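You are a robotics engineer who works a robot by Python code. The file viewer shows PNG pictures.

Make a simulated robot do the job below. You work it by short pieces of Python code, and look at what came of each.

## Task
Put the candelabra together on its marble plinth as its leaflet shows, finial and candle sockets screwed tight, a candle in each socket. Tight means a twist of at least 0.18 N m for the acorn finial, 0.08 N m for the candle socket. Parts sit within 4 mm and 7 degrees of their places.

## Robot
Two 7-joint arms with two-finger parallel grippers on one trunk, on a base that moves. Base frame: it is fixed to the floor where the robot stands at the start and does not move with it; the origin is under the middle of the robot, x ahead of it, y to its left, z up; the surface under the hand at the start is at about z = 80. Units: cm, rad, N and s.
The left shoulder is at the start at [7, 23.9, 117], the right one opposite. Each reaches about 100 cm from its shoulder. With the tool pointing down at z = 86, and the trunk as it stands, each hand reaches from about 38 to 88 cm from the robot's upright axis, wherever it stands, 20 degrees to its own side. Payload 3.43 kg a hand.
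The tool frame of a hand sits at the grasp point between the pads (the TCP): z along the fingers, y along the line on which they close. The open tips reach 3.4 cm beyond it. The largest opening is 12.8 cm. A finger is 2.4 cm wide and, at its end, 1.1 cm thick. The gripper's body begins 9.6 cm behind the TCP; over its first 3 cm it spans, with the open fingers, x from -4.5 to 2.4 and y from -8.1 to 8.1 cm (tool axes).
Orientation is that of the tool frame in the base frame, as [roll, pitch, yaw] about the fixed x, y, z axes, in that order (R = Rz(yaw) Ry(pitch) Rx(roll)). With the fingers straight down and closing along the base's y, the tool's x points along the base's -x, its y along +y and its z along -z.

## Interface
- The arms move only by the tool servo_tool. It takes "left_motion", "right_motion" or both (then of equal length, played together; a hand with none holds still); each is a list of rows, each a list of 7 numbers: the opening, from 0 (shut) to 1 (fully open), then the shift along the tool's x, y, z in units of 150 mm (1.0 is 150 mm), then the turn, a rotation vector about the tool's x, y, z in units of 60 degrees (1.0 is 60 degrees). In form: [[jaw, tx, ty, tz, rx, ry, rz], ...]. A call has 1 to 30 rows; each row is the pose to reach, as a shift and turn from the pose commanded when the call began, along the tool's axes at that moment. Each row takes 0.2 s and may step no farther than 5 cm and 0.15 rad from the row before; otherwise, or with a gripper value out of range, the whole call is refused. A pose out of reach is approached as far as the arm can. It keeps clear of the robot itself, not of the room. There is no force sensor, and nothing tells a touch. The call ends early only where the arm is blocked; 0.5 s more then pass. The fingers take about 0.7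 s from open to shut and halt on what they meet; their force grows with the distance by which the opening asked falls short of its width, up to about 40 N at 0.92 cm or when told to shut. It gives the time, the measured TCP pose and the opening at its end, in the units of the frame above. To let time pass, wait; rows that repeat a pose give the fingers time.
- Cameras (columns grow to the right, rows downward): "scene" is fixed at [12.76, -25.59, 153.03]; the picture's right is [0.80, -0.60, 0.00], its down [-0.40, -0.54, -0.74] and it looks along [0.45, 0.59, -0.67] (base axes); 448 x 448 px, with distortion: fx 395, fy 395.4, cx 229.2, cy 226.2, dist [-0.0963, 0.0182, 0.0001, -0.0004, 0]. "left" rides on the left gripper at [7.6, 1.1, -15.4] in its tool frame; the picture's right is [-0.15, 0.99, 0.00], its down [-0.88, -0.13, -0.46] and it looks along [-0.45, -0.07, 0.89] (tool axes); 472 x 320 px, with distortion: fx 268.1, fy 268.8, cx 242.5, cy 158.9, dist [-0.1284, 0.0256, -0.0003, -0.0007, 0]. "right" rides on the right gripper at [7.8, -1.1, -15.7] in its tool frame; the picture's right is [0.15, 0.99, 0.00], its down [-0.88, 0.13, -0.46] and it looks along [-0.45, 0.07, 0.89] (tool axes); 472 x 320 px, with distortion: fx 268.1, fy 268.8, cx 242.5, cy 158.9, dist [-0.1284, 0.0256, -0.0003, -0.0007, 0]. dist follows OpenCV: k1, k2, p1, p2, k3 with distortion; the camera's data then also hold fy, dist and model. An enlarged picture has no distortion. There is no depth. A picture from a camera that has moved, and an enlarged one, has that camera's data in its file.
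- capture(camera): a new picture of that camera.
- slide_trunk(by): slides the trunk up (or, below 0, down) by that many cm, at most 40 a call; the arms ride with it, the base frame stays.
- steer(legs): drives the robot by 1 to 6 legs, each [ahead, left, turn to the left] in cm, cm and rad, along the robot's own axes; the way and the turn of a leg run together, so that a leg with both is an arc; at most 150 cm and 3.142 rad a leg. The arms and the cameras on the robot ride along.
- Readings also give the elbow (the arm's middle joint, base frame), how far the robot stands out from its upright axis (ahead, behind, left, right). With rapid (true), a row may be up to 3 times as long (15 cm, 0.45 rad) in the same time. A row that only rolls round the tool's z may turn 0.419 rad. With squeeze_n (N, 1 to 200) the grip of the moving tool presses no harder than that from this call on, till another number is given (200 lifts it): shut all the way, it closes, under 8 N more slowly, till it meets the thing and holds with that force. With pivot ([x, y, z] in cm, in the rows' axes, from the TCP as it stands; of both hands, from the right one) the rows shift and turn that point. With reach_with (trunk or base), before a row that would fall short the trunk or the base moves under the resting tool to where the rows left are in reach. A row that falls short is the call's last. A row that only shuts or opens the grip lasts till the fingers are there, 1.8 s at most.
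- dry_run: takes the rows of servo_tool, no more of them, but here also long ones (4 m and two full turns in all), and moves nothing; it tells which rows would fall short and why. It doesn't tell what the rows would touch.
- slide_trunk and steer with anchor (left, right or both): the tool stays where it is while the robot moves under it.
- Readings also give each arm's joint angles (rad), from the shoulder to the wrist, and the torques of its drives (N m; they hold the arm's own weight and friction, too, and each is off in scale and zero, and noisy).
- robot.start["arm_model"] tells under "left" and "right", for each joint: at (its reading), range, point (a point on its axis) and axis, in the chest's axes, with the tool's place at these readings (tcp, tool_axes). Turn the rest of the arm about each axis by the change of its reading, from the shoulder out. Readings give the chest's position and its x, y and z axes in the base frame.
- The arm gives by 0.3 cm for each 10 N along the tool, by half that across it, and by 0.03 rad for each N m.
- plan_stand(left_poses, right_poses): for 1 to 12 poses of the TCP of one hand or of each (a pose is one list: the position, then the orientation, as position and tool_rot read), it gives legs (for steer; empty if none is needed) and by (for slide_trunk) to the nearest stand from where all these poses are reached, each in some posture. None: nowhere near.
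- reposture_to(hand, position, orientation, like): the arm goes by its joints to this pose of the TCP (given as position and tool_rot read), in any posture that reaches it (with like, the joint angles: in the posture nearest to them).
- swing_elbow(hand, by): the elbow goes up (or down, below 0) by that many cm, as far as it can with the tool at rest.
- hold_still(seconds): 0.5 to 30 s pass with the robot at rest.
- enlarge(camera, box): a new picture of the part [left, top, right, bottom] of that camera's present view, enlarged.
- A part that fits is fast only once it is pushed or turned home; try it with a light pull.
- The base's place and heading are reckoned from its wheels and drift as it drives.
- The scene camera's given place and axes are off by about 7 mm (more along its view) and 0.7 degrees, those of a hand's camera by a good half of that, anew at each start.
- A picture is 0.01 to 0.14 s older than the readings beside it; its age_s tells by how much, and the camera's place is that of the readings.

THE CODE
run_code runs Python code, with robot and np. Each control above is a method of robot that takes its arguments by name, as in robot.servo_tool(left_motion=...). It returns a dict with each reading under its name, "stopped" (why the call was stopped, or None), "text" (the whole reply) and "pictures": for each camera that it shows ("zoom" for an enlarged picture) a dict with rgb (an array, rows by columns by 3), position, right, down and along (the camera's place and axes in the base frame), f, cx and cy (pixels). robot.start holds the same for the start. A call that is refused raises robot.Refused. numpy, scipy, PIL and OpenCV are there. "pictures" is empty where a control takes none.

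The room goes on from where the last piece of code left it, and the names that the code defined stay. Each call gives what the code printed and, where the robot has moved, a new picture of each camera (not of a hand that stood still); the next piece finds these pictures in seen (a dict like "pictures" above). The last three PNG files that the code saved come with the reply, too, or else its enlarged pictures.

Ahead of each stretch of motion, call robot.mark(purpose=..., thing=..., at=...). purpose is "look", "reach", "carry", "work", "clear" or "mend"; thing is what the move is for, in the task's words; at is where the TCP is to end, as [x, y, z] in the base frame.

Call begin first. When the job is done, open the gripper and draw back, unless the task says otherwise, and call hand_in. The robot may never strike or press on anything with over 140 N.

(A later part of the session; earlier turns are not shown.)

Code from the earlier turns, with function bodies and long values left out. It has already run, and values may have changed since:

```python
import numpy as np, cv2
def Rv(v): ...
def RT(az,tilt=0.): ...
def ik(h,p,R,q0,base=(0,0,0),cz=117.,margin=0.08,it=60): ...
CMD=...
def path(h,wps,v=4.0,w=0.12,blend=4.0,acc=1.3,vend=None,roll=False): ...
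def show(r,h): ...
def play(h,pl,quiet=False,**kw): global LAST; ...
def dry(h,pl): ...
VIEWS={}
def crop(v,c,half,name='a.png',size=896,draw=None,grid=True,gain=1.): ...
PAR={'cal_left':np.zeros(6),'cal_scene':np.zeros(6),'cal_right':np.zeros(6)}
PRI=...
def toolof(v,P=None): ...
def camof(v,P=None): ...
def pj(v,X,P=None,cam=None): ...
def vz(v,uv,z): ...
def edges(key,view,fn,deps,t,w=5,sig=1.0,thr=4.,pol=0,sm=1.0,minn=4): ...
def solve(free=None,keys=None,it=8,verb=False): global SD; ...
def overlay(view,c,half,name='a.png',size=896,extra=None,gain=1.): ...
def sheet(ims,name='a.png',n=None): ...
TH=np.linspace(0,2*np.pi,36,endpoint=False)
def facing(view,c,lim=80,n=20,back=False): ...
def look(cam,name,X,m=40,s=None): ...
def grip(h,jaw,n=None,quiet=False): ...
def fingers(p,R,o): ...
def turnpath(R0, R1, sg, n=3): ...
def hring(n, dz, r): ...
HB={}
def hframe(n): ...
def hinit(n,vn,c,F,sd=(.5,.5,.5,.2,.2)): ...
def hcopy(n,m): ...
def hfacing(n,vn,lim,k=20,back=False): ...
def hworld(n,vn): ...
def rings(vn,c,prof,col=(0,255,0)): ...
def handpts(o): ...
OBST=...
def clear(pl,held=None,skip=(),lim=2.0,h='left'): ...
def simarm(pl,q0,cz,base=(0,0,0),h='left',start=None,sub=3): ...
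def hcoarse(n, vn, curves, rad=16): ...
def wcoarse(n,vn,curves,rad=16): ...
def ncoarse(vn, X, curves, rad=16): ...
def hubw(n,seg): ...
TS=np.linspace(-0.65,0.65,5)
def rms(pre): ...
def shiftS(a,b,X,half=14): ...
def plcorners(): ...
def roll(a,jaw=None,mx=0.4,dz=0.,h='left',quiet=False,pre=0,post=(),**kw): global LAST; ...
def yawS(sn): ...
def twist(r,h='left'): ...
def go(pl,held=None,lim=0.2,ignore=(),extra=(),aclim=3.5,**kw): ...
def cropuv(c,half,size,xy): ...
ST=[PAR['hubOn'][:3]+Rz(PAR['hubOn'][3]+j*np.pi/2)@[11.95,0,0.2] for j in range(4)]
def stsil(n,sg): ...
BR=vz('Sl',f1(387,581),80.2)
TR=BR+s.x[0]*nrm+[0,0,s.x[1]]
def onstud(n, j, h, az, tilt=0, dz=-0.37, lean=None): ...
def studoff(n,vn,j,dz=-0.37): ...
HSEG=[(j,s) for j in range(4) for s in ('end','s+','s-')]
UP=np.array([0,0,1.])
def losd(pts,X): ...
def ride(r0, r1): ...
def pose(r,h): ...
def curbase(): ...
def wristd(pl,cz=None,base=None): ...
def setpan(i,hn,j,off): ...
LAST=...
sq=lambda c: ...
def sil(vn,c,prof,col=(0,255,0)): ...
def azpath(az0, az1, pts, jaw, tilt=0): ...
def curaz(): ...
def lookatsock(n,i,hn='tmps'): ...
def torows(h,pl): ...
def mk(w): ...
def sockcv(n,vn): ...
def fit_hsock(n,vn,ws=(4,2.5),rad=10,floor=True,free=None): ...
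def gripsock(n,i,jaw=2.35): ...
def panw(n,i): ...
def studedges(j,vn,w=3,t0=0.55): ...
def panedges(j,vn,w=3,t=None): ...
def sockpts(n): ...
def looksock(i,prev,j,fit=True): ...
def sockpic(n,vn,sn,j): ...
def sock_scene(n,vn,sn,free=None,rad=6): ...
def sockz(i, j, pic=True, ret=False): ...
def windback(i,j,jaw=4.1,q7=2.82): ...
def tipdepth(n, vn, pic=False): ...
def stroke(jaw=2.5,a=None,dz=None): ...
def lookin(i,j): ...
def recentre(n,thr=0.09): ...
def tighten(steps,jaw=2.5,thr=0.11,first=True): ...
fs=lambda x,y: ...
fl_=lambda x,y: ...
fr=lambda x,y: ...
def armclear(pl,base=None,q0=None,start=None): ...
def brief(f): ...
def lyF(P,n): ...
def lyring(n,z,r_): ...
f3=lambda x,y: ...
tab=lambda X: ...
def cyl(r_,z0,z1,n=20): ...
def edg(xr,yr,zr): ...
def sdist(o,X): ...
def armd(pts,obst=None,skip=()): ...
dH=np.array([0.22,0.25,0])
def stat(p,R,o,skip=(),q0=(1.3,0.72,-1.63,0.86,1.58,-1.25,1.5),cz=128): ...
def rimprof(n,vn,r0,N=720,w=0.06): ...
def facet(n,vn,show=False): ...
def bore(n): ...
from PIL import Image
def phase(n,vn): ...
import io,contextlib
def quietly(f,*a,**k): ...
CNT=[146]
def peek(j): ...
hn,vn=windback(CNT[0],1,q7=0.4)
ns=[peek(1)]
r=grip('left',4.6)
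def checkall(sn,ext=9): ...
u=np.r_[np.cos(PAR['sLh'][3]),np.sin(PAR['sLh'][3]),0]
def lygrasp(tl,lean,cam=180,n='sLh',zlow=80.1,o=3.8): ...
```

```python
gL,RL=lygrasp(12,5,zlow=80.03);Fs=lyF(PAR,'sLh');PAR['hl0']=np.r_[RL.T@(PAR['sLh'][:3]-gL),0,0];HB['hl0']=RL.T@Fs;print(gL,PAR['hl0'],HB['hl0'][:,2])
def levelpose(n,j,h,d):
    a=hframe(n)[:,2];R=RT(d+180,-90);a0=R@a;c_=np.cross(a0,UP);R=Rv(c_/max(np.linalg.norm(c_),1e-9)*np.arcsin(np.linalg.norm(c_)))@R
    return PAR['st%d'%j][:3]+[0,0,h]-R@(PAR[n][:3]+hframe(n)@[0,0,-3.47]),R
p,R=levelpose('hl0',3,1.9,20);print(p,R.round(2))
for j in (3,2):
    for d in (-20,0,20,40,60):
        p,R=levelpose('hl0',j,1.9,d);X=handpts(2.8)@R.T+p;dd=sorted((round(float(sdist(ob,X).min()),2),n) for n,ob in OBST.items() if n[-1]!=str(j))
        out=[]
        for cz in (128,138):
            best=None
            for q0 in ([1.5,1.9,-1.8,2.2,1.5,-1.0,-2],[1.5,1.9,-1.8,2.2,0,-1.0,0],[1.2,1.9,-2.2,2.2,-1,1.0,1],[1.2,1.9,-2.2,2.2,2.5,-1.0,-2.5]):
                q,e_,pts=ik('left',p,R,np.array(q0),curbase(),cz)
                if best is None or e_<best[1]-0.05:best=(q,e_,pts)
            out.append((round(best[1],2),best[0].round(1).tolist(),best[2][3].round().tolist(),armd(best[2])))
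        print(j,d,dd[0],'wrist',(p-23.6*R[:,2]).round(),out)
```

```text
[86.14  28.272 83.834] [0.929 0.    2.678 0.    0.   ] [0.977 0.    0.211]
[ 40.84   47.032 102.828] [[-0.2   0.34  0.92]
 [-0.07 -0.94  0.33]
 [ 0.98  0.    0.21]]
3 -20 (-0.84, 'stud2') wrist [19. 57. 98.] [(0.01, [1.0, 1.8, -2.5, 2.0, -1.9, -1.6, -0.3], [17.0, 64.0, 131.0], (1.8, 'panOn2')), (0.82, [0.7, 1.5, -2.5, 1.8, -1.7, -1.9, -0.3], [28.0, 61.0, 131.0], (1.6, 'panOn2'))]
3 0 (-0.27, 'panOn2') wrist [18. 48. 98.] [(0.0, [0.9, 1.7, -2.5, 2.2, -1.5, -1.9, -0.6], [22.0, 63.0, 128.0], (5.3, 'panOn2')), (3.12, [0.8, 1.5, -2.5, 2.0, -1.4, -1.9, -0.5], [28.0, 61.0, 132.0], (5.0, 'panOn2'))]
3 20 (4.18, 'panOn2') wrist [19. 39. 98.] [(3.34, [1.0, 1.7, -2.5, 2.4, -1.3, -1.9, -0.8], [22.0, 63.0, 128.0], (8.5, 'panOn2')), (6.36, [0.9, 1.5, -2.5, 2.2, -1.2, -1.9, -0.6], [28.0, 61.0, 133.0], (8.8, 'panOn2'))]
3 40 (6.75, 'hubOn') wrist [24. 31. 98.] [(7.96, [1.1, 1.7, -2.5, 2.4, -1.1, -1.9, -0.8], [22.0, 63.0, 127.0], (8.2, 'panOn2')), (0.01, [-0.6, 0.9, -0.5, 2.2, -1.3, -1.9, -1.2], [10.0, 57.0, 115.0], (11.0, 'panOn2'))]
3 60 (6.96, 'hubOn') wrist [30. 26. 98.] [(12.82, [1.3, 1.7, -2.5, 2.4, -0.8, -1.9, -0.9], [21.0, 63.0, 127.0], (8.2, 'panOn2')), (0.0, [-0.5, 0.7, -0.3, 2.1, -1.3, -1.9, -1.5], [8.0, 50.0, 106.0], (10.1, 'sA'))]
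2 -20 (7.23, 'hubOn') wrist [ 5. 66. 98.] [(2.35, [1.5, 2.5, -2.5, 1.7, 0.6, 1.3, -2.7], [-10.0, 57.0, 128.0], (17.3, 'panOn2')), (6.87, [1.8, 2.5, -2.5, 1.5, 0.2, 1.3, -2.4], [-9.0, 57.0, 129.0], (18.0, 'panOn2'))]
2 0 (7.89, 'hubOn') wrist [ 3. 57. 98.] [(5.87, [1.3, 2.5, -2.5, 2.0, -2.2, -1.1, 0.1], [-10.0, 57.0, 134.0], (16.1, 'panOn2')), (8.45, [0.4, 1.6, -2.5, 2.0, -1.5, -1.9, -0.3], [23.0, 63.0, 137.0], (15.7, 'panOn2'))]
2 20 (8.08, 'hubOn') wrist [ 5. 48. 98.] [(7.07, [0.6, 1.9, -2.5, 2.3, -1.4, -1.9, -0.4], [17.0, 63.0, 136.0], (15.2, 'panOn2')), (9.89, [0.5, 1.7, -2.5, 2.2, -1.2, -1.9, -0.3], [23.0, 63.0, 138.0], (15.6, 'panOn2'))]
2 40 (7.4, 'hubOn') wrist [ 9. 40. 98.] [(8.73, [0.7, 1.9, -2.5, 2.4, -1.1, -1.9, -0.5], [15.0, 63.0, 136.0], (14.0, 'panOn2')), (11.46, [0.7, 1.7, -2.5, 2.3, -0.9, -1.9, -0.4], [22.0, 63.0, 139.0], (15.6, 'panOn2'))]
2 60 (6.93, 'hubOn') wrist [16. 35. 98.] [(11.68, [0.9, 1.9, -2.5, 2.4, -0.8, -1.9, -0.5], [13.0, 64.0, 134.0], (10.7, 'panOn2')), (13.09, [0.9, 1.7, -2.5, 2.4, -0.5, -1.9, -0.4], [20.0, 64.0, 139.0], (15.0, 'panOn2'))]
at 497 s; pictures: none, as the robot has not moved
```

```python
gL,RL=lygrasp(13,5,cam=0,zlow=80.03);print(gL,stat(gL,RL,3.8,skip=('sL','table'),q0=(1.17,.65,-1.32,.85,.95,-1.26,0)))
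Fs=lyF(PAR,'sLh');OBST['sL']=('r',PAR['sLh'][:3]-1.2*Fs[:,2],Fs,np.array([1.5,1.5,1.2]))
c0,R0=CMD['left'][:2];hov=gL-4*RL[:,2];Rs,ro=turnpath(R0,RL,-1,3);print(ro)
pl=path('left',[(c0+[0,0,4],R0,4.6,2.5),(c0+[3,-2,11],R0,4.2),(np.array([56,45,114.]),Rs[0],3.9),(np.array([78,21,105.]),Rs[2],3.9),(gL-12*RL[:,2]+[0.5,-1.5,0],RL,3.9,3.5),(hov,RL,3.9,2.)],v=4.6,acc=1.0,w=0.14,blend=3);print(len(pl),wristd(pl))
robot.mark(purpose='mend',thing='candle socket',at=[float(x) for x in gL])
def fit_lying2(n,prev,vn,ws=(5,3,2),rad=16):
    PAR[n]=PAR[prev].copy();PRI[n]=(PAR[n].copy(),np.array([.3,.3,.1,.1,.01]));F=lyF(PAR,n);d=F.T@(camof(vn)[0]-PAR[n][:3]);a=np.arctan2(d[1],d[0])
    cv={'f':(lyring(n,-3.47,1.128),TH if d[2]<-3.47 else a+np.radians(np.linspace(-70,70,20))),'l':(lyring(n,0,1.495),a+np.radians(np.linspace(-75,75,22)) if d[2]<0 else TH)}
    print(wcoarse(n,vn,list(cv.values()),rad))
    for w_ in ws:
        for k_,(fn,t) in cv.items():edges(n+'_'+k_,vn,fn,[n],t,w=w_,thr=2)
        solve([n])
    print(n,PAR[n],rms(n+'_'))
if go(pl,aclim=2.5,lim=0.5,extra=[(gL,RL,3.9)]):
    c_=PAR['sLh'][:3];look('left','L151',[c_+d_ for d_ in ([2,2,0],[-4,-4,0],[2,-3,0],[-3,2,0])],20);fit_lying2('sL151','sLh','L151')
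    look('scene','S151',[TR,BR+0.4*(TR-BR),c_+[0,-10,15],c_],15)
    sheet([overlay('L151',c_-[1,1,0],190,None,500,gain=1.2),crop('S151',pj('S151',BR+0.65*(TR-BR))[0]+[60,30],260,None,500,[(pj('S151',np.linspace(BR,TR,30)),(0,255,255))])])
```

```text
[86.109 28.238 83.841] ([(1.26, 'leaf'), (1.51, 'leafFoot'), (3.58, 'wick1'), (3.79, 'cand1')], (5.6, 'leaf'), 0.0, array([ 1.16,  0.61, -1.28,  0.74,  1.07, -1.37,  1.26]))
-0.7797424919912839
28 (np.float64(47.7), np.float64(72.3))
clearance {'armOnb1': (1.68, 0), 'stud1': (1.1, 0), 'panOn1': (0.58, 0), 'sockOn1': (0.74, 1), 'leaf': (1.5, 27), 'sL': (1.33, 27)}
arm clearance (7.4, 'leaf') 27 elbow zmin 118.9 end [ 53.1  34.  118.9] q end [ 1.27  0.65 -1.5   0.83  1.22 -1.36  1.34] err 0.02
29 rows: every row is in reach
left t 502.8 pos [85.968 27.332 87.7  ] err [ 0.217 -0.014 -0.023] rot err [-0.004  0.008  0.001] open 3.99 stopped None
   q [1.206, 0.668, -1.307, 0.887, 1.091, -1.445, 1.339] tau [26.89, 6.93, 8.04, -0.86, -0.67, -0.26, 0.03] elbow [53.15, 33.95, 116.6] chest [0.66, 0.21, 128.72]
L151 tcp [85.966 27.286 87.596] e [ 0.215 -0.06  -0.128] [-0.003  0.007  0.001] open 3.99
[1. 2.]
sL151 [86.986 29.533 81.434  0.829 -0.005] (58, np.float64(0.18))
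at 503 s; pictures: scene, left, a.png
```

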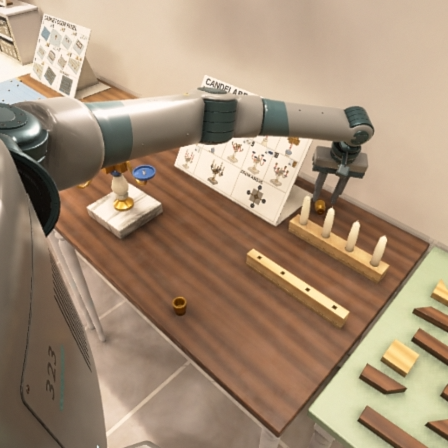

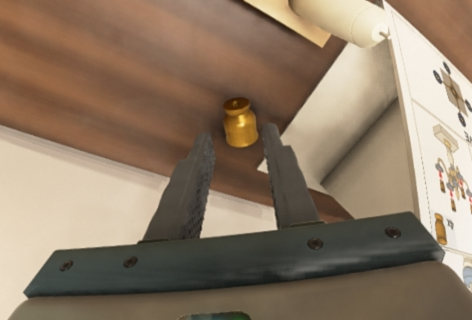

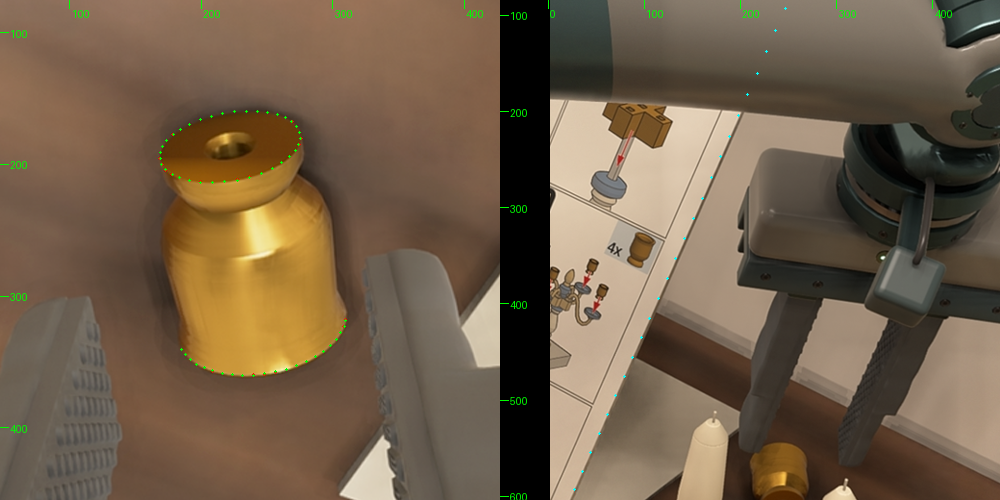

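```python
g,RL=lygrasp(13,5,cam=0,n='sL151',zlow=80.02);g=g-np.array([0.15,0.0,-0.12])
pl=path('left',[(g-2*RL[:,2],RL,3.9,1.6),(g,RL,3.9,0.7)],acc=0.5,blend=1)
def fit_hly(n,vn,rad=14,ws=(4,2.5),sd=(.3,.15,.3,.03,.06)):
    PRI[n]=(PAR[n].copy(),np.array(sd));tp,tR=toolof(VIEWS[vn]);d=hframe(n).T@(tR.T@(camof(vn)[0]-tp)-PAR[n][:3])
    cv={'f':(hring(n,-3.47,1.128),TH if d[2]<-3.47 else hfacing(n,vn,70,20)),'l':(hring(n,0.,1.495),hfacing(n,vn,65,20) if d[2]<0 else np.r_[hfacing(n,vn,50,12,True),hfacing(n,vn,50,12)])}
    if rad:hcoarse(n,vn,list(cv.values()),rad)
    for w_ in ws:
        for k_,(fn,t) in cv.items():edges(n+'_'+k_,vn,fn,[n],t,w=w_,thr=2)
        solve([n])
    print(n,PAR[n],rms(n+'_'))
def lookhand(vn):
    tp,tR=pose(LAST,'left');return look('left',vn,[tp+tR@d_ for d_ in np.array([[4,2,2],[4,-2,4],[-3,2,1],[-3,-2,1],[2,0,6]])],20)
if go(pl,aclim=1.5,lim=0.2,ignore=('table',)):
    lookhand('L152');fit_lying2('sL152','sL151','L152');tp,tR=toolof(VIEWS['L152']);loc_=tR.T@(PAR['sL152'][:3]-tp);print('lip in tool',loc_)
    if abs(loc_[1])<0.4 and 2.4<loc_[2]<2.95:
        r=grip('left',0.);c0=CMD['left'][0].copy();play('left',path('left',[(c0+[0.2,-0.6,2.0],None,None,0.8)],acc=0.4))
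        lookhand('L153');hinit('hl153','L152',PAR['sL152'][:3],lyF(PAR,'sL152'));PAR['hl153'][1]=0;fit_hly('hl153','L153');OBST.pop('sL')
        overlay('L153',hworld('hl153','L153')[0]-[1,1,0],190,'a.png',500,gain=1.2)
```

```text
clearance {'leaf': (1.13, 6), 'sL': (0.21, 6), 'table': (-0.03, 6), 'leafFoot': (1.47, 6)}
arm clearance (5.6, 'leaf') 6 elbow zmin 115.2 end [ 52.6  32.9 115.2] q end [ 1.16  0.62 -1.31  0.76  1.09 -1.36  1.28] err 0.01
7 rows: every row is in reach
left t 504.8 pos [86.197 28.205 83.76 ] err [ 0.224 -0.077 -0.191] rot err [-0.002  0.006 -0.001] open 3.99 stopped None
   q [1.168, 0.635, -1.326, 0.78, 1.098, -1.358, 1.292] tau [27.6, 7.17, 7.64, -0.92, -0.5, -0.25, -0.02] elbow [52.75, 33.06, 115.57] chest [0.58, 0.29, 128.96]
L152 tcp [86.164 28.255 83.826] e [ 0.191 -0.027 -0.124] [-0.003  0.006  0.   ] open 3.99
[-6. -3.]
sL152 [87.001 29.411 81.413  0.829 -0.006] (58, np.float64(0.27))
lip in tool [-0.854 -0.053  2.671]
left t 505.9 pos [86.208 28.165 83.75 ] err [ 0.234 -0.117 -0.201] rot err [-0.001  0.006 -0.001] open 2.77 stopped None
   q [1.168, 0.634, -1.326, 0.778, 1.098, -1.36, 1.29] tau [26.45, 8.46, 7.51, -0.56, -0.46, -0.32, -0.01] elbow [52.77, 32.86, 115.08] chest [0.59, 0.3, 128.96]
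left t 507.3 pos [86.321 27.866 85.85 ] err [ 0.148  0.185 -0.101] rot err [-0.002  0.007 -0.001] open 2.77 stopped None
   q [1.19, 0.646, -1.318, 0.82, 1.094, -1.4, 1.307] tau [28.0, 7.12, 8.17, -0.99, -0.48, -0.43, -0.01] elbow [52.78, 33.63, 116.19] chest [0.59, 0.3, 128.96]
L153 tcp [86.303 27.881 85.817] e [ 0.13   0.2   -0.134] [-0.002  0.006 -0.001] open 2.77
hl153 [-0.854 -0.003  2.676  0.003  0.001] (56, np.float64(0.28))
at 507 s; pictures: scene, left, a.png
```

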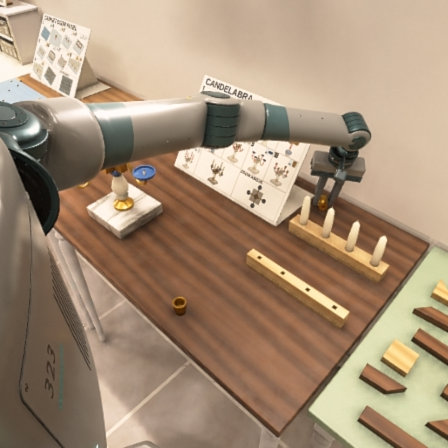

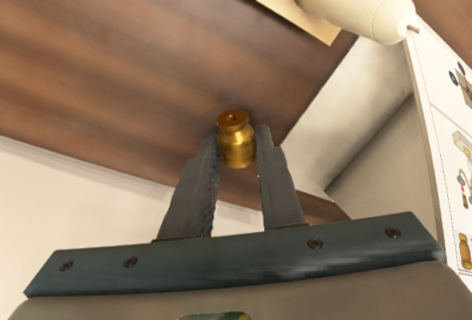

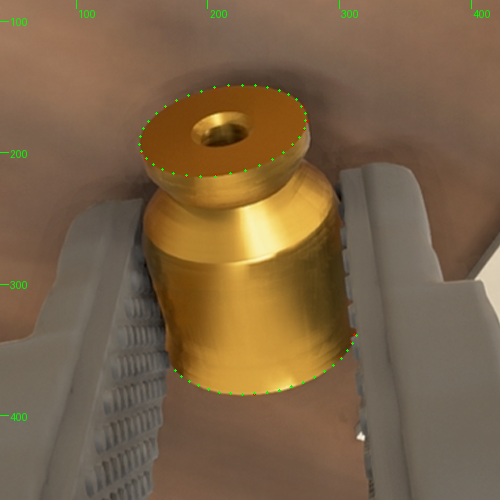

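```python
hn='hl153';AZ=290;uS=np.array([np.cos(np.radians(AZ)),np.sin(np.radians(AZ)),0]);lipS=np.array([50,18,81.5])
RS=RT(AZ,13);pS=lipS+[0,0,0.1]-RS@PAR[hn][:3];print(RS@hframe(hn)[:,2],pS)
c0,R0=CMD['left'][:2];Rs,ro=turnpath(R0,RS,1,5);print(ro)
pl1=path('left',[(c0+[-0.3,-3,4],R0,None,1.3),(c0+[-2,-6,11],R0,None,2.0),(np.array([81,19,100.]),R0,None,2.0)],acc=0.3,blend=3)
save=list(CMD['left']);CMD['left']=[pl1[-1][0],pl1[-1][1],0.]
pl2=path('left',[(np.array([72,19,100.5]),Rs[0],None),(np.array([62,19,96.]),Rs[2],None),(pS+[1,0,5],RS,None,2.0),(pS+[0,0,1.2],RS,None,1.0),(pS,RS,None,0.4)],v=2.6,acc=0.45,w=0.13,blend=3)
CMD['left']=save;print(len(pl1),len(pl2))
R2=RT(AZ,-42);c2=lipS-1.25*uS;p2=c2-2.5*R2[:,2];p2=p2+R2[:,2]*(fingers(p2,R2,3.9)[:,2].min()-80.1)/-R2[2,2];print(p2,[round(3.4-(R2.T@(lipS-x*uS-p2))[2],2) for x in (0,1.8)],[round((R2.T@(lipS-x*uS-p2))[0],2) for x in (0,1.8)])
R3=RT(AZ-5,48);p3=PAR['st2'][:3]+[0,0,1.9+3.47]-R3@(R2.T@(lipS-p2))
more=[(pS+(p2-pS)*f,RT(AZ,13-55*f),3.9) for f in np.linspace(0.1,1,8)]+[(p2+[0,0,20*f],RT(AZ,-42+42*f),3.9) for f in np.linspace(.1,1,6)]+[(p2+[0,0,20]+(p3+[0,0,8]-p2-[0,0,20])*f,RT(AZ-5*f,48*f),3.9) for f in np.linspace(.1,1,10)]+[(p3,R3,3.9)]
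clear(pl1+pl2+more,sockpts(hn));a_,o=armclear(pl1+pl2+more);print([x[0].round(1).tolist() for x in (o[len(pl1+pl2)-1],o[len(pl1+pl2)+7])]);dry('left',pl1[::3]+pl2[::3]+more[1::2])
```

```text
[ 0.34 -0.94 -0.  ] [49.513 19.349 84.015]
2.02206986203801
17 28
[50.156 17.57  83.396] [np.float64(1.68), np.float64(0.48)] [np.float64(-0.93), np.float64(0.41)]
clearance {'table': (-0.58, 49), 'leaf': (1.45, 0), 'stud2': (0.52, 69), 'panOn2': (0.6, 69)}
arm clearance (4.6, 'finOn') 45 elbow zmin 112.6 end [ -5.5  59.4 125.9] q end [ 1.65  2.4  -1.79  1.69  2.32 -1.58 -1.78] err 0.77
[[0.9, 1.2, -1.5, 2.2, 1.0, -1.1, 0.1], [1.1, 0.6, -1.7, 1.8, 1.3, -2.0, 0.3]]
28 rows: every row is in reach
at 507 s; pictures: scene
```

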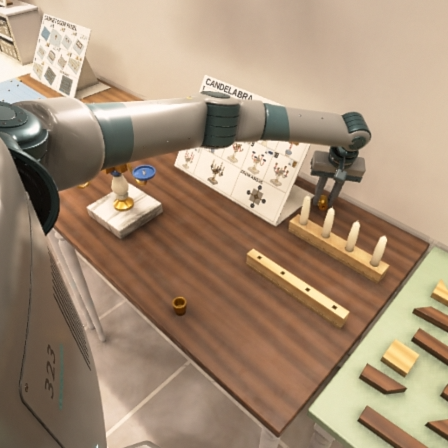

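```python
lipS=np.array([50.5,14,81.5]);pS=lipS+[0,0,0.1]-RS@PAR[hn][:3]
c0,R0=CMD['left'][:2]
pl1=path('left',[(c0+[-0.3,-2.5,3],R0,None,1.2),(c0+[-1,-5,6.5],R0,None,1.5)],acc=0.3,blend=2)
st_=[pl1[-1][0]+[0,0,8.5],pl1[-1][1],0.]
def mk2():return path('left',[(np.array([79,19,101.]),Rs[0],None),(np.array([70,17,100.]),Rs[1],None),(np.array([60,15.5,95.]),Rs[3],None),(pS+[1,0,5],RS,None,2.0),(pS+[0,0,1.2],RS,None,1.0),(pS,RS,None,0.4)],v=2.6,acc=0.45,w=0.135,blend=3)
save=list(CMD['left']);CMD['left']=st_;pl2=mk2();print(len(pl1),len(pl2),st_[0])
c2=lipS-1.25*uS;p2=c2-2.5*R2[:,2];p2=p2+R2[:,2]*(fingers(p2,R2,3.9)[:,2].min()-80.1)/-R2[2,2]
more=[(pS+(p2-pS)*f,RT(AZ,13-55*f),3.9) for f in np.linspace(0.1,1,8)]+[(p2+[0,0,20*f],RT(AZ,-42+42*f),3.9) for f in np.linspace(.1,1,6)]+[(p2+[0,0,20]+(p3+[0,0,8]-p2-[0,0,20])*f,RT(AZ-5*f,48*f),3.9) for f in np.linspace(.1,1,10)]+[(p3,R3,3.9)]
clear(pl2,sockpts(hn));CMD['left']=save
q1=simarm(pl1,LAST['left_joint angles'],129,curbase())[-1][0];o=simarm(pl2+more,q1,137.5,curbase(),start=st_[:2])
print(min(armd(x[2]) for x in o),max(x[1] for x in o),[o[i][0].round(1).tolist() for i in (len(pl2)-1,len(pl2)+7,-1)],[o[i][2][3].round().tolist() for i in (len(pl2)-1,len(pl2)+7,-1)])
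print([round(fingers(p,R,3.9)[:,2].min(),2) for p,R,_ in more[:8]])
if max(x[1] for x in o)<0.1 and go(pl1,sockpts(hn),aclim=3,lim=0.5) and LAST['left_opening']>2.5:
    r0=LAST;r=robot.slide_trunk(by=8.5);LAST=r;ride(r0,r);show(r,'left')
```

```text
11 30 [ 85.173  22.681 100.951]
clearance {'table': (-0.04, 29)}
(9.2, 'wall') 0.5716617961789026 [[0.8, 1.0, -1.6, 2.0, 0.9, -1.0, 0.2], [1.0, 0.5, -1.7, 1.5, 1.2, -1.9, 0.2], [1.5, 2.3, -2.1, 1.6, 2.4, -1.3, -2.1]] [[41.0, 50.0, 121.0], [50.0, 28.0, 116.0], [-2.0, 61.0, 137.0]]
[np.float64(80.43), np.float64(80.47), np.float64(80.28), np.float64(80.14), np.float64(80.05), np.float64(80.01), np.float64(80.03), np.float64(80.1)]
at 507 s; pictures: none, as the robot has not moved
```

```python
print([(i,round(x[1],2)) for i,x in enumerate(o) if x[1]>0.1],len(pl2))
robot.mark(purpose='mend',thing='candle socket',at=[float(x) for x in pS])
if max(x[1] for x in o[:len(pl2)+8])<0.3 and go(pl1,sockpts(hn),aclim=3,lim=0.5) and LAST['left_opening']>2.5:
    r0=LAST;r=robot.slide_trunk(by=8.5);LAST=r;ride(r0,r);show(r,'left')
    if LAST['left_opening']>2.5:
        pl2=mk2()
        if go(pl2,sockpts(hn),aclim=3,lim=0.5,ignore=('table',)):
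            lookhand('L154');hcopy('hl154',hn);hn='hl154';fit_hly(hn,'L154');c,F=hworld(hn,'L154');print(c,F[:,2])
            overlay('L154',c-1.7*F[:,2],190,'a.png',500,gain=1.2)
```

```text
[(46, 0.57), (47, 0.26)] 30
clearance {'table': (1.95, 0), 'leaf': (1.46, 0)}
arm clearance (6.6, 'leaf') 0 elbow zmin 116.4 end [ 53.5  33.4 119. ] q end [ 1.26  0.64 -1.32  0.97  1.1  -1.54  1.42] err 0.0
11 rows: every row is in reach
left t 509.8 pos [85.18  22.942 92.32 ] err [ 0.007  0.261 -0.131] rot err [-0.001  0.006 -0.001] open 2.76 stopped None
   q [1.265, 0.663, -1.326, 1.007, 1.107, -1.546, 1.443] tau [28.22, 5.66, 9.01, 0.0, -0.53, -0.43, 0.03] elbow [53.7, 33.97, 119.28] chest [0.59, 0.29, 129.0]
left t 511.6 pos [ 85.21   22.942 100.72 ] err [ 0.007  0.261 -0.131] rot err [-0.     0.006 -0.002] open 2.76 stopped None
   q [1.265, 0.663, -1.326, 1.005, 1.107, -1.545, 1.442] tau [28.3, 6.55, 8.65, -0.37, -0.63, -0.48, 0.08] elbow [53.78, 33.99, 127.77] chest [0.74, 0.2, 137.62]
clearance {'table': (-0.04, 29)}
arm clearance (9.2, 'wall') 0 elbow zmin 121.4 end [ 40.8  50.  121.4] q end [ 0.82  1.05 -1.57  2.04  0.86 -0.97  0.22] err 0.01
30 rows: every row is in reach
left t 518.0 pos [49.887 15.498 84.09 ] err [-0.126  0.149  0.075] rot err [-0.001  0.005  0.004] open 2.76 stopped None
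   q [0.819, 1.056, -1.564, 2.059, 0.859, -0.979, 0.223] tau [13.74, 12.11, 8.34, 2.04, -0.41, 0.07, 0.02] elbow [41.21, 50.19, 121.3] chest [0.64, 0.28, 137.46]
L154 tcp [49.896 15.502 84.019] e [-0.116  0.153  0.004] [-0.001  0.007  0.005] open 2.76
hl154 [-0.85  -0.005  2.67   0.004  0.001] (56, np.float64(0.28))
[50.369 14.158 81.606] [ 0.343 -0.939 -0.002]
at 518 s; pictures: scene, right, left, a.png
```

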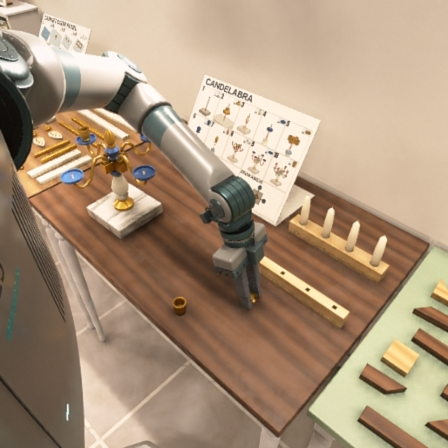

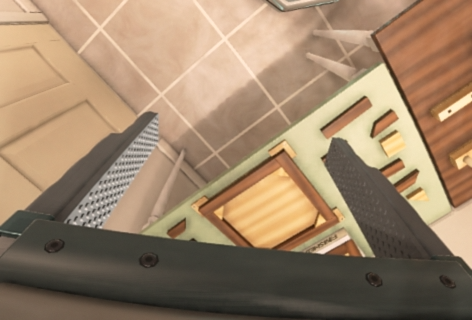

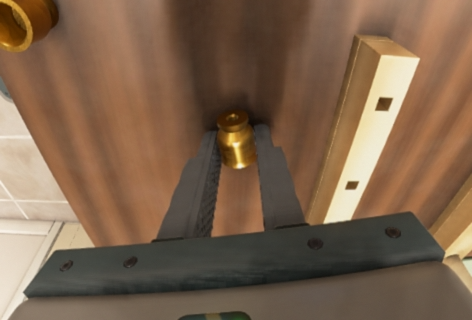

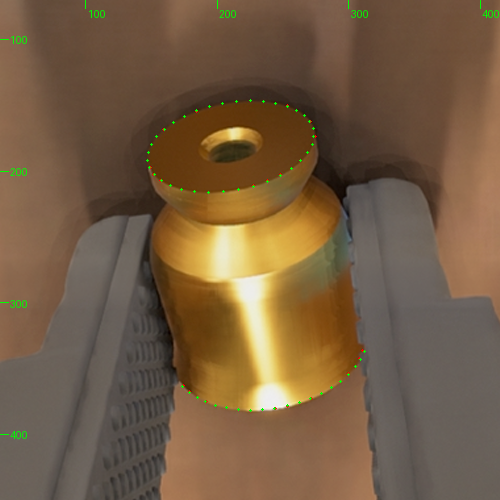

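```python
c0,R0=CMD['left'][:2];c,F=hworld(hn,'L154')
play('left',[(c0+[0,0,-0.12],R0,0.),(c0+[0,0,-0.12],R0,0.),(c0+[0,0,-0.12],R0,3.3),(c0+[0,0,-0.12],R0,3.9),(c0+[0,0,-0.12],R0,3.9)],quiet=True)
sh=np.array([-0.05,0.05,0]);pA=CMD['left'][0].copy();pB=p2+sh+[0,0,0.05]
wp=[]
for f in (0.25,0.5,0.75,1):
    R=RT(AZ,13-55*f);tipA=pA+3.4*R0[:,2];tipB=pB+3.4*R2[:,2];p=tipA+(tipB-tipA)*f-3.4*R[:,2]
    if f<1:p[2]+=max(0,80.4-fingers(p,R,3.9)[:,2].min())
    wp.append((p,R,3.9))
pl=path('left',wp,w=0.13,acc=0.8,blend=0.05);print(len(pl),[round(fingers(p,R,3.9)[:,2].min(),2) for p,R,_ in pl])
if go(pl,ignore=('table',),aclim=3):
    PAR['sM']=np.r_[c[:2],81.48,np.radians(AZ),0.005];lookhand('L155');fit_lying2('sL155','sM','L155',rad=22);tp,tR=toolof(VIEWS['L155']);loc_=tR.T@(PAR['sL155'][:3]-tp);print('lip in tool',loc_,'lowest',fingers(tp,tR,3.9)[:,2].min())
    overlay('L155',PAR['sL155'][:3]-1.7*uS,170,'a.png',500,gain=1.2)
```

```text
13 [np.float64(80.34), np.float64(80.38), np.float64(80.46), np.float64(80.59), np.float64(80.59), np.float64(80.49), np.float64(80.43), np.float64(80.4), np.float64(80.33), np.float64(80.24), np.float64(80.18), np.float64(80.16), np.float64(80.15)]
clearance {'table': (-0.03, 12)}
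arm clearance (9.4, 'finOn') 0 elbow zmin 116.3 end [ 50.3  28.4 116.3] q end [ 1.01  0.49 -1.74  1.52  1.23 -1.86  0.24] err 0.02
13 rows: every row is in reach
left t 523.0 pos [50.488 13.735 83.48 ] err [-0.118  0.115  0.034] rot err [ 0.001  0.003 -0.001] open 3.91 stopped None
   q [1.077, 0.487, -1.841, 1.546, 1.304, -1.798, 0.279] tau [22.19, 4.75, 8.32, -0.03, -0.18, -0.95, 0.02] elbow [51.59, 27.9, 118.22] chest [0.59, 0.21, 137.52]
L155 tcp [50.484 13.72  83.453] e [-0.123  0.099  0.007] [0.001 0.004 0.001] open 3.91
[3. 4.]
sL155 [50.417 14.124 81.335  5.065 -0.005] (55, np.float64(0.21))
lip in tool [-1.122  0.082  1.841] lowest 80.15065225341746
at 523 s; pictures: scene, left, a.png
```

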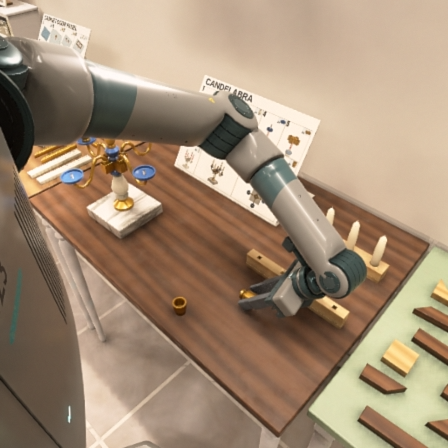

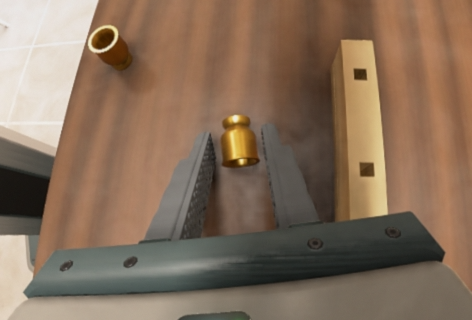

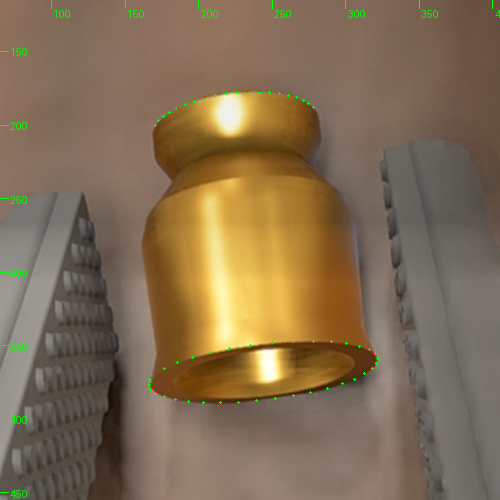

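```python
c0,R0=CMD['left'][:2];p=c0+[0,0,-0.22]+0.07*uS+0.06*R0[:,1]
play('left',[(p,R0,3.9),(p,R0,3.9)],quiet=True)
r=grip('left',0.);play('left',path('left',[(p+[0,0,2.5],None,None,0.8)],acc=0.4))
lookhand('L156');hn='hl156';hinit(hn,'L155',PAR['sL155'][:3],lyF(PAR,'sL155'));PAR[hn][:3]+=[0.15,0,-0.12];PAR[hn][1]=0;fit_hly(hn,'L156');c,F=hworld(hn,'L156');print(hframe(hn)[:,2])
overlay('L156',c-1.7*F[:,2],170,'a.png',500,gain=1.2)
```

```text
left t 524.2 pos [50.758 13.748 83.32 ] err [0.071 0.173 0.094] rot err [0.002 0.003 0.004] open 2.81 stopped None
   q [1.073, 0.483, -1.841, 1.536, 1.3, -1.796, 0.274] tau [21.36, 3.17, 8.0, 0.41, 0.07, -0.6, 0.06] elbow [51.37, 27.36, 117.96] chest [0.58, 0.22, 137.52]
left t 525.8 pos [50.768 13.748 85.68 ] err [ 0.081  0.173 -0.046] rot err [0.    0.005 0.003] open 2.81 stopped None
   q [1.141, 0.494, -1.892, 1.59, 1.363, -1.782, 0.304] tau [23.36, 3.94, 8.54, 0.17, 0.01, -1.15, 0.04] elbow [52.44, 27.57, 120.65] chest [0.55, 0.1, 137.51]
L156 tcp [50.687 13.72  85.63 ] e [ 0.     0.145 -0.096] [0.002 0.005 0.004] open 2.81
hl156 [-0.92   0.012  1.64  -0.006 -0.002] (44, np.float64(0.11))
[-0.744  0.008 -0.668]
at 526 s; pictures: scene, left, a.png
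```

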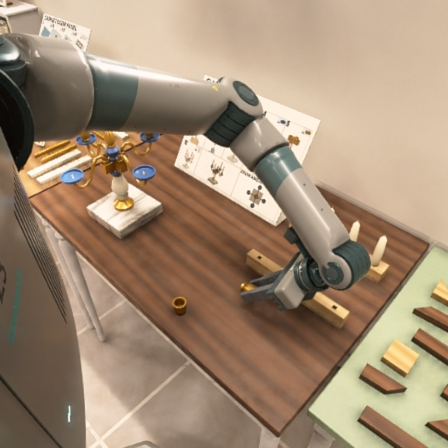

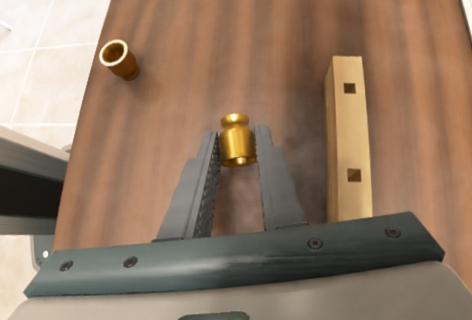

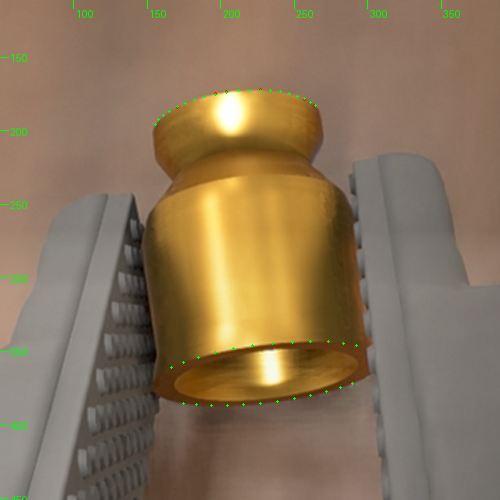

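```python
j=2;p_,R_=onstud(hn,j,1.45+0.55,283,tilt=48,dz=-3.47,lean=UP);print(p_)
pl=path('left',[(np.array([50.5,17,92.]),RT(290,-34),None),(np.array([47.5,31,103.]),RT(288,-8),None),(np.array([37,46,108.5]),RT(285,26),None),(p_+[1.5,-2.5,3.6],R_,None,2.2),(p_+[0,0,1.8],R_,None,1.4),(p_,R_,None,0.7)],v=2.8,acc=0.45,w=0.12,blend=4);print(len(pl),wristd(pl))
robot.mark(purpose='carry',thing='candle socket',at=[float(x) for x in p_-[0,0,1.5]])
def looktsock2(i,prev,j):
    vn,sn,n='L%d'%i,'S%d'%i,'hs%d'%i;q=PAR['st%d'%j][:3]
    look('left',vn,[q+d_ for d_ in ([3,3,1],[-3,-3,1],[3,-3,1],[-3,3,1],[0,0,7],[2,2,6],[-2,-2,6],[0,0,-1])],20);look('scene',sn,[q+[0,0,7],q-[0,0,2]],20)
    hcopy(n,prev);fit_hly(n,vn,rad=4,sd=(.1,.05,.1,.02,.04))
    pn='panOn%d'%j;t=facing(vn,PAR[pn],80,26)
    d=ncoarse(vn,PAR[pn][:3],[(panw(pn,1),t),(panw(pn,2),t)]+[(stsil('st%d'%j,sg),np.linspace(0.7,1.25,8)) for sg in (-1,1)],16)
    for w_ in (3,2):
        edges(pn+'_i',vn,panw(pn,2),[pn],t,w=w_,thr=2);edges(pn+'_o',vn,panw(pn,1),[pn],t,w=w_,thr=2);solve(['n_'+vn])
    print(d);return n,vn,sn
if go(pl,sockpts(hn),aclim=3,lim=0.3) and LAST['left_opening']>2.5:
    hn,vn,sn=looktsock2(157,hn,j);studoff(hn,vn,j,-3.47);print(sock_scene(hn,vn,sn));off=studoff(hn,vn,j,-3.47);sockpic(hn,vn,sn,j)
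```

```text
[ 28.271  58.602 104.823]
32 (np.float64(35.1), np.float64(58.4))
clearance {'stud2': (0.54, 31), 'panOn2': (0.84, 31), 'armOnb2': (1.94, 31)}
arm clearance (15.5, 'rackA') 0 elbow zmin 120.6 end [ -3.4  60.  132.3] q end [ 1.71  2.34 -2.02  1.6   2.28 -1.47 -1.96] err 0.02
30 rows: every row is in reach
left t 533.8 pos [ 28.276  58.812 104.94 ] err [0.004 0.21  0.117] rot err [-0.002  0.004  0.004] open 0.0 stopped None
   q [1.7, 2.353, -2.014, 1.613, 2.286, -1.47, -1.95] tau [-10.0, -1.69, 9.87, -1.8, 0.41, -0.58, 0.01] elbow [-3.02, 60.32, 132.55] chest [0.4, 0.42, 137.63]
at 534 s; pictures: scene, left
```

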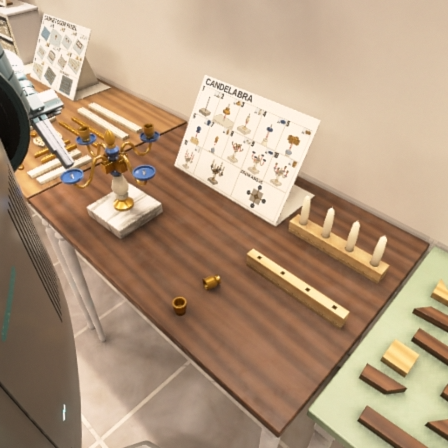

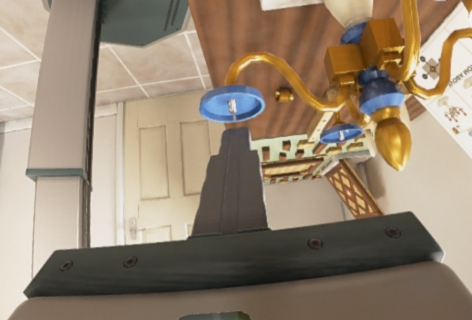

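```python
print(set(repr(float(x[2])) for x in pl));print(LAST['text'][:400])
P_=np.array([x[0] for x in pl]);print(np.linalg.norm(np.diff(P_,axis=0),axis=1).round(2)[:16])
look('scene','S158',[np.array([x,y,81.]) for x in (34,52) for y in (16,30)],10)
X0=vz('S158',np.array(VIEWS['S158']['rgb'].shape[1::-1])/2,81.5);print(X0)
sheet([crop('S158',pj('S158',np.array([41,22.,81.5]))[0],190,None,700,rings('S158',PAR['sA'],[(0,1.5)]),gain=1.3)])
print(np.round(yawS('S149'),1).tolist())
```

```text
{'0.0'}
time: 533.8
left_position: [28.75, 58.56, 104.94]
left_tool_rot: [3.137, 0.84, 1.786]
left_opening: 0.0
left_joint angles: [1.7, 2.353, -2.014, 1.613, 2.286, -1.47, -1.95]
left_joint torques: [-10.0, -1.69, 9.87, -1.8, 0.41, -0.58, 0.01]
left_elbow: [-3.02, 60.32, 132.55]
right_position: [27.01, -41.38, 130.64]
right_tool_rot: [3.142, -0.001, 2.493]
right_opening: 12.8
right_joint angles: [1.84, 1
[0.64 1.07 1.5  1.91 2.31 2.66 2.73 2.73 2.73 2.73 2.68 2.65 2.69 2.73 2.73 2.73]
[42.16  21.828 81.5  ]
[[-0.30000001192092896, 0.10000000149011612], [-0.30000001192092896, -0.0], [-0.30000001192092896, -0.20000000298023224]]
at 534 s; pictures: a.png
```

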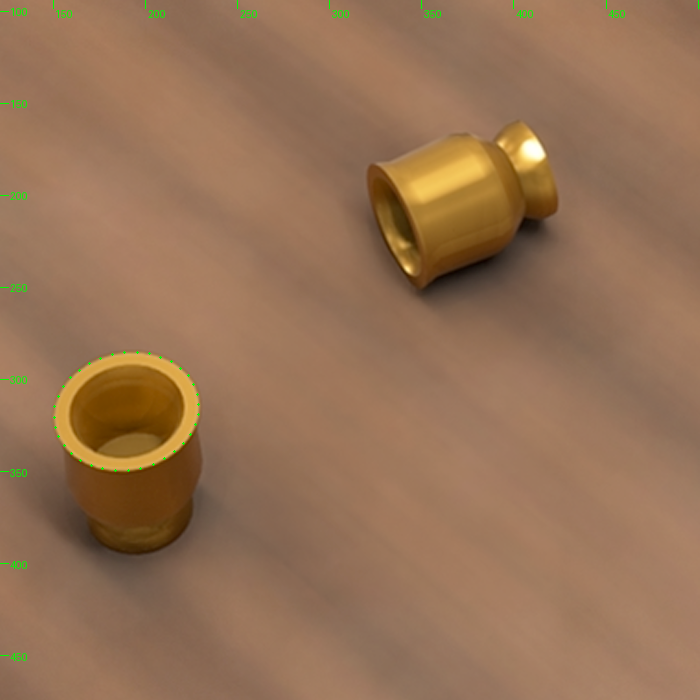

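```python
uc=pj('S158',np.array([41,22.,81.5]))[0];f3=lambda x,y:cropuv(uc,190,700,(x,y))
lp=vz('S158',f3(397,225),81.5);ftc=vz('S158',f3(531,169),81.47);print(lp,ftc,np.linalg.norm(lp-ftc))
PAR['sN']=np.r_[lp,np.arctan2(*(lp-ftc)[[1,0]]),0.005];PRI['sN']=(PAR['sN'].copy(),np.array([.5,.5,.01,.3,.005]))
F=lyF(PAR,'sN');d=F.T@(camof('S158')[0]-lp);a=np.arctan2(d[1],d[0])
for w_ in (4,2.5):
    edges('sN_l','S158',lyring('sN',0,1.495),['sN'],a+np.pi+np.radians(np.linspace(-100,100,22)),w=w_,thr=2);edges('sN_f','S158',lyring('sN',-3.47,1.128),['sN'],a+np.radians(np.linspace(-80,80,16)),w=w_,thr=2);solve(['sN'])
print(PAR['sN'],np.degrees(PAR['sN'][3]),rms('sN'));overlay('S158',lp+[1.7,0,0],75,'a.png',450,gain=1.3)
j=3
for d in range(-180,180,20):
    R=RT(d,48);p=PAR['st3'][:3]+[0,0,1.9+3.47]-R@np.array([-0.9,0,1.65]);X=handpts(2.8)@R.T+p;dd=sorted((round(float(sdist(ob,X).min()),2),n) for n,ob in OBST.items() if n[-1]!=str(j))
    q0=np.array([1.5,1.4,-1.8,2.1,1.3,-1.3,(np.radians(d-290)-0.4+np.pi)%(2*np.pi)-np.pi]);q,e_,pts=ik('left',p,R,q0,curbase(),137.5)
    print(d,dd[0],round(e_,2),q.round(2),pts[3].round(),armd(pts),'los',losd(pts,p))
```

```text
[43.748 24.252 81.5  ] [47.107 23.815 81.47 ] 3.38710959039707
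[43.752 24.292 81.5    3.014  0.004] 172.67194112798924 (38, np.float64(0.58))
-180 (6.67, 'hubOn') 0.01 [ 1.45  1.42 -1.91  1.6   1.9  -1.87 -2.7 ] [ 34.  59. 135.] (18.0, 'finOn') los 13.4
-160 (6.57, 'hubOn') 0.0 [ 1.42  1.49 -1.89  1.5   2.07 -1.8  -2.56] [ 32.  60. 136.] (15.6, 'sockOn0') los 13.1
-140 (5.69, 'finOn') 0.0 [ 1.4   1.58 -1.9   1.46  2.23 -1.69 -2.41] [ 28.  62. 136.] (13.3, 'sockOn0') los 12.9
-120 (2.65, 'finOn') 0.01 [ 1.41  1.69 -1.94  1.49  2.37 -1.53 -2.25] [ 23.  63. 137.] (12.8, 'sockOn0') los 12.6
-100 (2.43, 'finOn') 0.01 [ 1.49  1.84 -2.01  1.57  2.45 -1.35 -2.06] [ 17.  64. 137.] (10.9, 'finOn') los 12.3
-80 (2.43, 'finOn') 0.0 [ 1.59  2.01 -2.06  1.71  2.43 -1.14 -1.82] [ 10.  64. 136.] (9.8, 'finOn') los 12.1
-60 (2.43, 'finOn') 0.0 [ 1.67  2.19 -2.08  1.88  2.3  -0.91 -1.51] [  2.  63. 134.] (10.4, 'finOn') los 12.0
-40 (2.43, 'finOn') 0.0 [ 1.62  2.3  -2.1   2.07  2.12 -0.58 -1.15] [ -2.  61. 135.] (12.3, 'finOn') los 11.9
-20 (4.62, 'finOn') 0.01 [ 1.34  2.26 -2.12  2.27  0.88 -0.1   0.31] [ -1.  62. 142.] (15.1, 'finOn') los 11.9
0 (6.61, 'hubOn') 0.32 [ 1.63  2.36 -2.25  2.43  0.33 -0.53  0.96] [ -5.  60. 134.] (16.5, 'panOn2') los 12.1
20 (6.6, 'hubOn') 4.09 [ 1.51  2.2  -2.33  2.43 -0.12 -0.72  1.68] [  1.  62. 137.] (15.1, 'panOn2') los 10.1
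40 (6.92, 'hubOn') 6.94 [ 1.4   1.85 -2.28  2.43  0.03 -1.24  2.11] [ 16.  64. 137.] (15.3, 'panOn3') los 2.7
60 (7.3, 'hubOn') 4.76 [ 1.39  1.44 -2.16  2.43  0.57 -1.89  2.57] [ 33.  59. 134.] (18.4, 'panOn3') los -2.6
80 (7.76, 'hubOn') 1.07 [ 1.72  1.35 -2.44  2.43  0.84 -1.93  2.92] [ 36.  58. 137.] (20.8, 'panOn3') los -0.4
100 (8.34, 'hubOn') 2.26 [ 1.57  1.42 -2.12  2.29  1.08 -1.93  2.92] [ 34.  59. 136.] (20.5, 'finOn') los 5.0
120 (7.95, 'hubOn') 4.57 [ 1.44  1.42 -1.9   2.06  1.33 -1.93  2.92] [ 34.  59. 135.] (19.7, 'finOn') los 10.0
140 (7.42, 'hubOn') 0.27 [ 1.64  1.33 -2.15  1.93  1.57 -1.9  -2.92] [ 37.  57. 137.] (20.7, 'finOn') los 11.5
160 (7.05, 'hubOn') 0.0 [ 1.47  1.38 -1.93  1.74  1.73 -1.92 -2.82] [ 36.  58. 135.] (19.0, 'finOn') los 13.4
at 534 s; pictures: a.png
```

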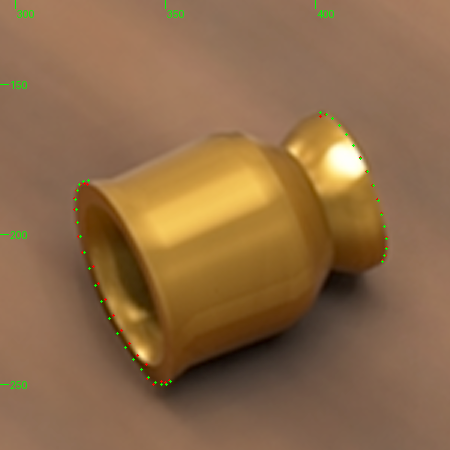

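```python
LOG=[]
if not hasattr(robot,'_st0'):
    try:
        robot._st0=robot.servo_tool
    except Exception as ex_:print(ex_)
def play(h,pl,quiet=False,**kw):
    global LAST
    for i in range(0,len(pl),30):
        ch=pl[i:i+30];r=robot.servo_tool(**{h+'_motion':torows(h,ch)},**kw);LAST=r;LOG.append(r['text']);CMD[h]=[np.array(ch[-1][0]),ch[-1][1],ch[-1][2]]
        if r['stopped']:print('STOPPED',r['text']);break
    if not quiet:show(r,h)
    return r
def slant(n,t=-42,zlow=80.1,back=1.2):
    az=np.degrees(PAR[n][3]);u=np.r_[np.cos(PAR[n][3]),np.sin(PAR[n][3]),0];R=RT(az,t);p=PAR[n][:3]-back*u-2.5*R[:,2]
    return p+R[:,2]*(fingers(p,R,3.9)[:,2].min()-zlow)/-R[2,2],R
g,RG=slant('sN');Fs=lyF(PAR,'sN');OBST['sL']=('r',PAR['sN'][:3]-1.2*Fs[:,2],Fs,np.array([1.5,1.5,1.2]));hov=g-3*RG[:,2];c0,R0=CMD['left'][:2];print(g,RG.T@(PAR['sN'][:3]-g))
pl=path('left',[(c0+[1,-2.5,4],RT(280,44),2.0,3),(np.array([39,45,109.]),RT(255,28),4.1),(np.array([49,33,99.]),RT(215,4),4.1),(np.array([47,26.5,89.5]),RT(182,-18),4.1),(hov+[1.2,0,1.3],RT(173,-37),4.1,2),(hov,RG,4.1,1.2)],v=4.2,acc=0.9,w=0.145,blend=3);print(len(pl),wristd(pl))
robot.mark(purpose='mend',thing='candle socket',at=[float(x) for x in g])
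if go(pl,aclim=3,lim=0.3,extra=[(g,RG,4.1)]):
    c_=PAR['sN'][:3];look('left','L159',[c_+d_ for d_ in ([4.5,2,0],[-1,-2,0],[4.5,-3,0],[-1,2,2])],20);fit_lying2('sL159','sN','L159',rad=22)
    overlay('L159',c_+[1.7,0,0],170,'a.png',500,gain=1.2)
```

```text
[43.249 24.357 83.396] [-0.892 -0.     1.749]
24 (np.float64(35.1), np.float64(57.6))
clearance {'stud2': (1.42, 0), 'panOn2': (1.72, 0), 'sL': (0.56, 22)}
arm clearance (8.4, 'finOn') 23 elbow zmin 121.1 end [ 37.3  52.8 121.1] q end [ 0.78  1.1  -2.18  2.33 -0.46 -1.42 -1.03] err 0.02
25 rows: every row is in reach
left t 539.8 pos [41.126 24.703 85.46 ] err [-0.132  0.09  -0.166] rot err [-0.001  0.003 -0.002] open 4.12 stopped None
   q [0.742, 1.121, -2.152, 2.347, -0.476, -1.428, -1.049] tau [8.24, 14.35, 3.61, 4.0, -1.01, -0.58, 0.04] elbow [37.22, 53.17, 120.72] chest [0.34, 0.38, 137.43]
L159 tcp [41.103 24.767 85.44 ] e [-0.155  0.154 -0.185] [-0.001  0.003 -0.001] open 4.12
[-5. -4.]
sL159 [43.929 24.368 81.358  3.02  -0.006] (54, np.float64(0.19))
at 540 s; pictures: scene, left, a.png
```

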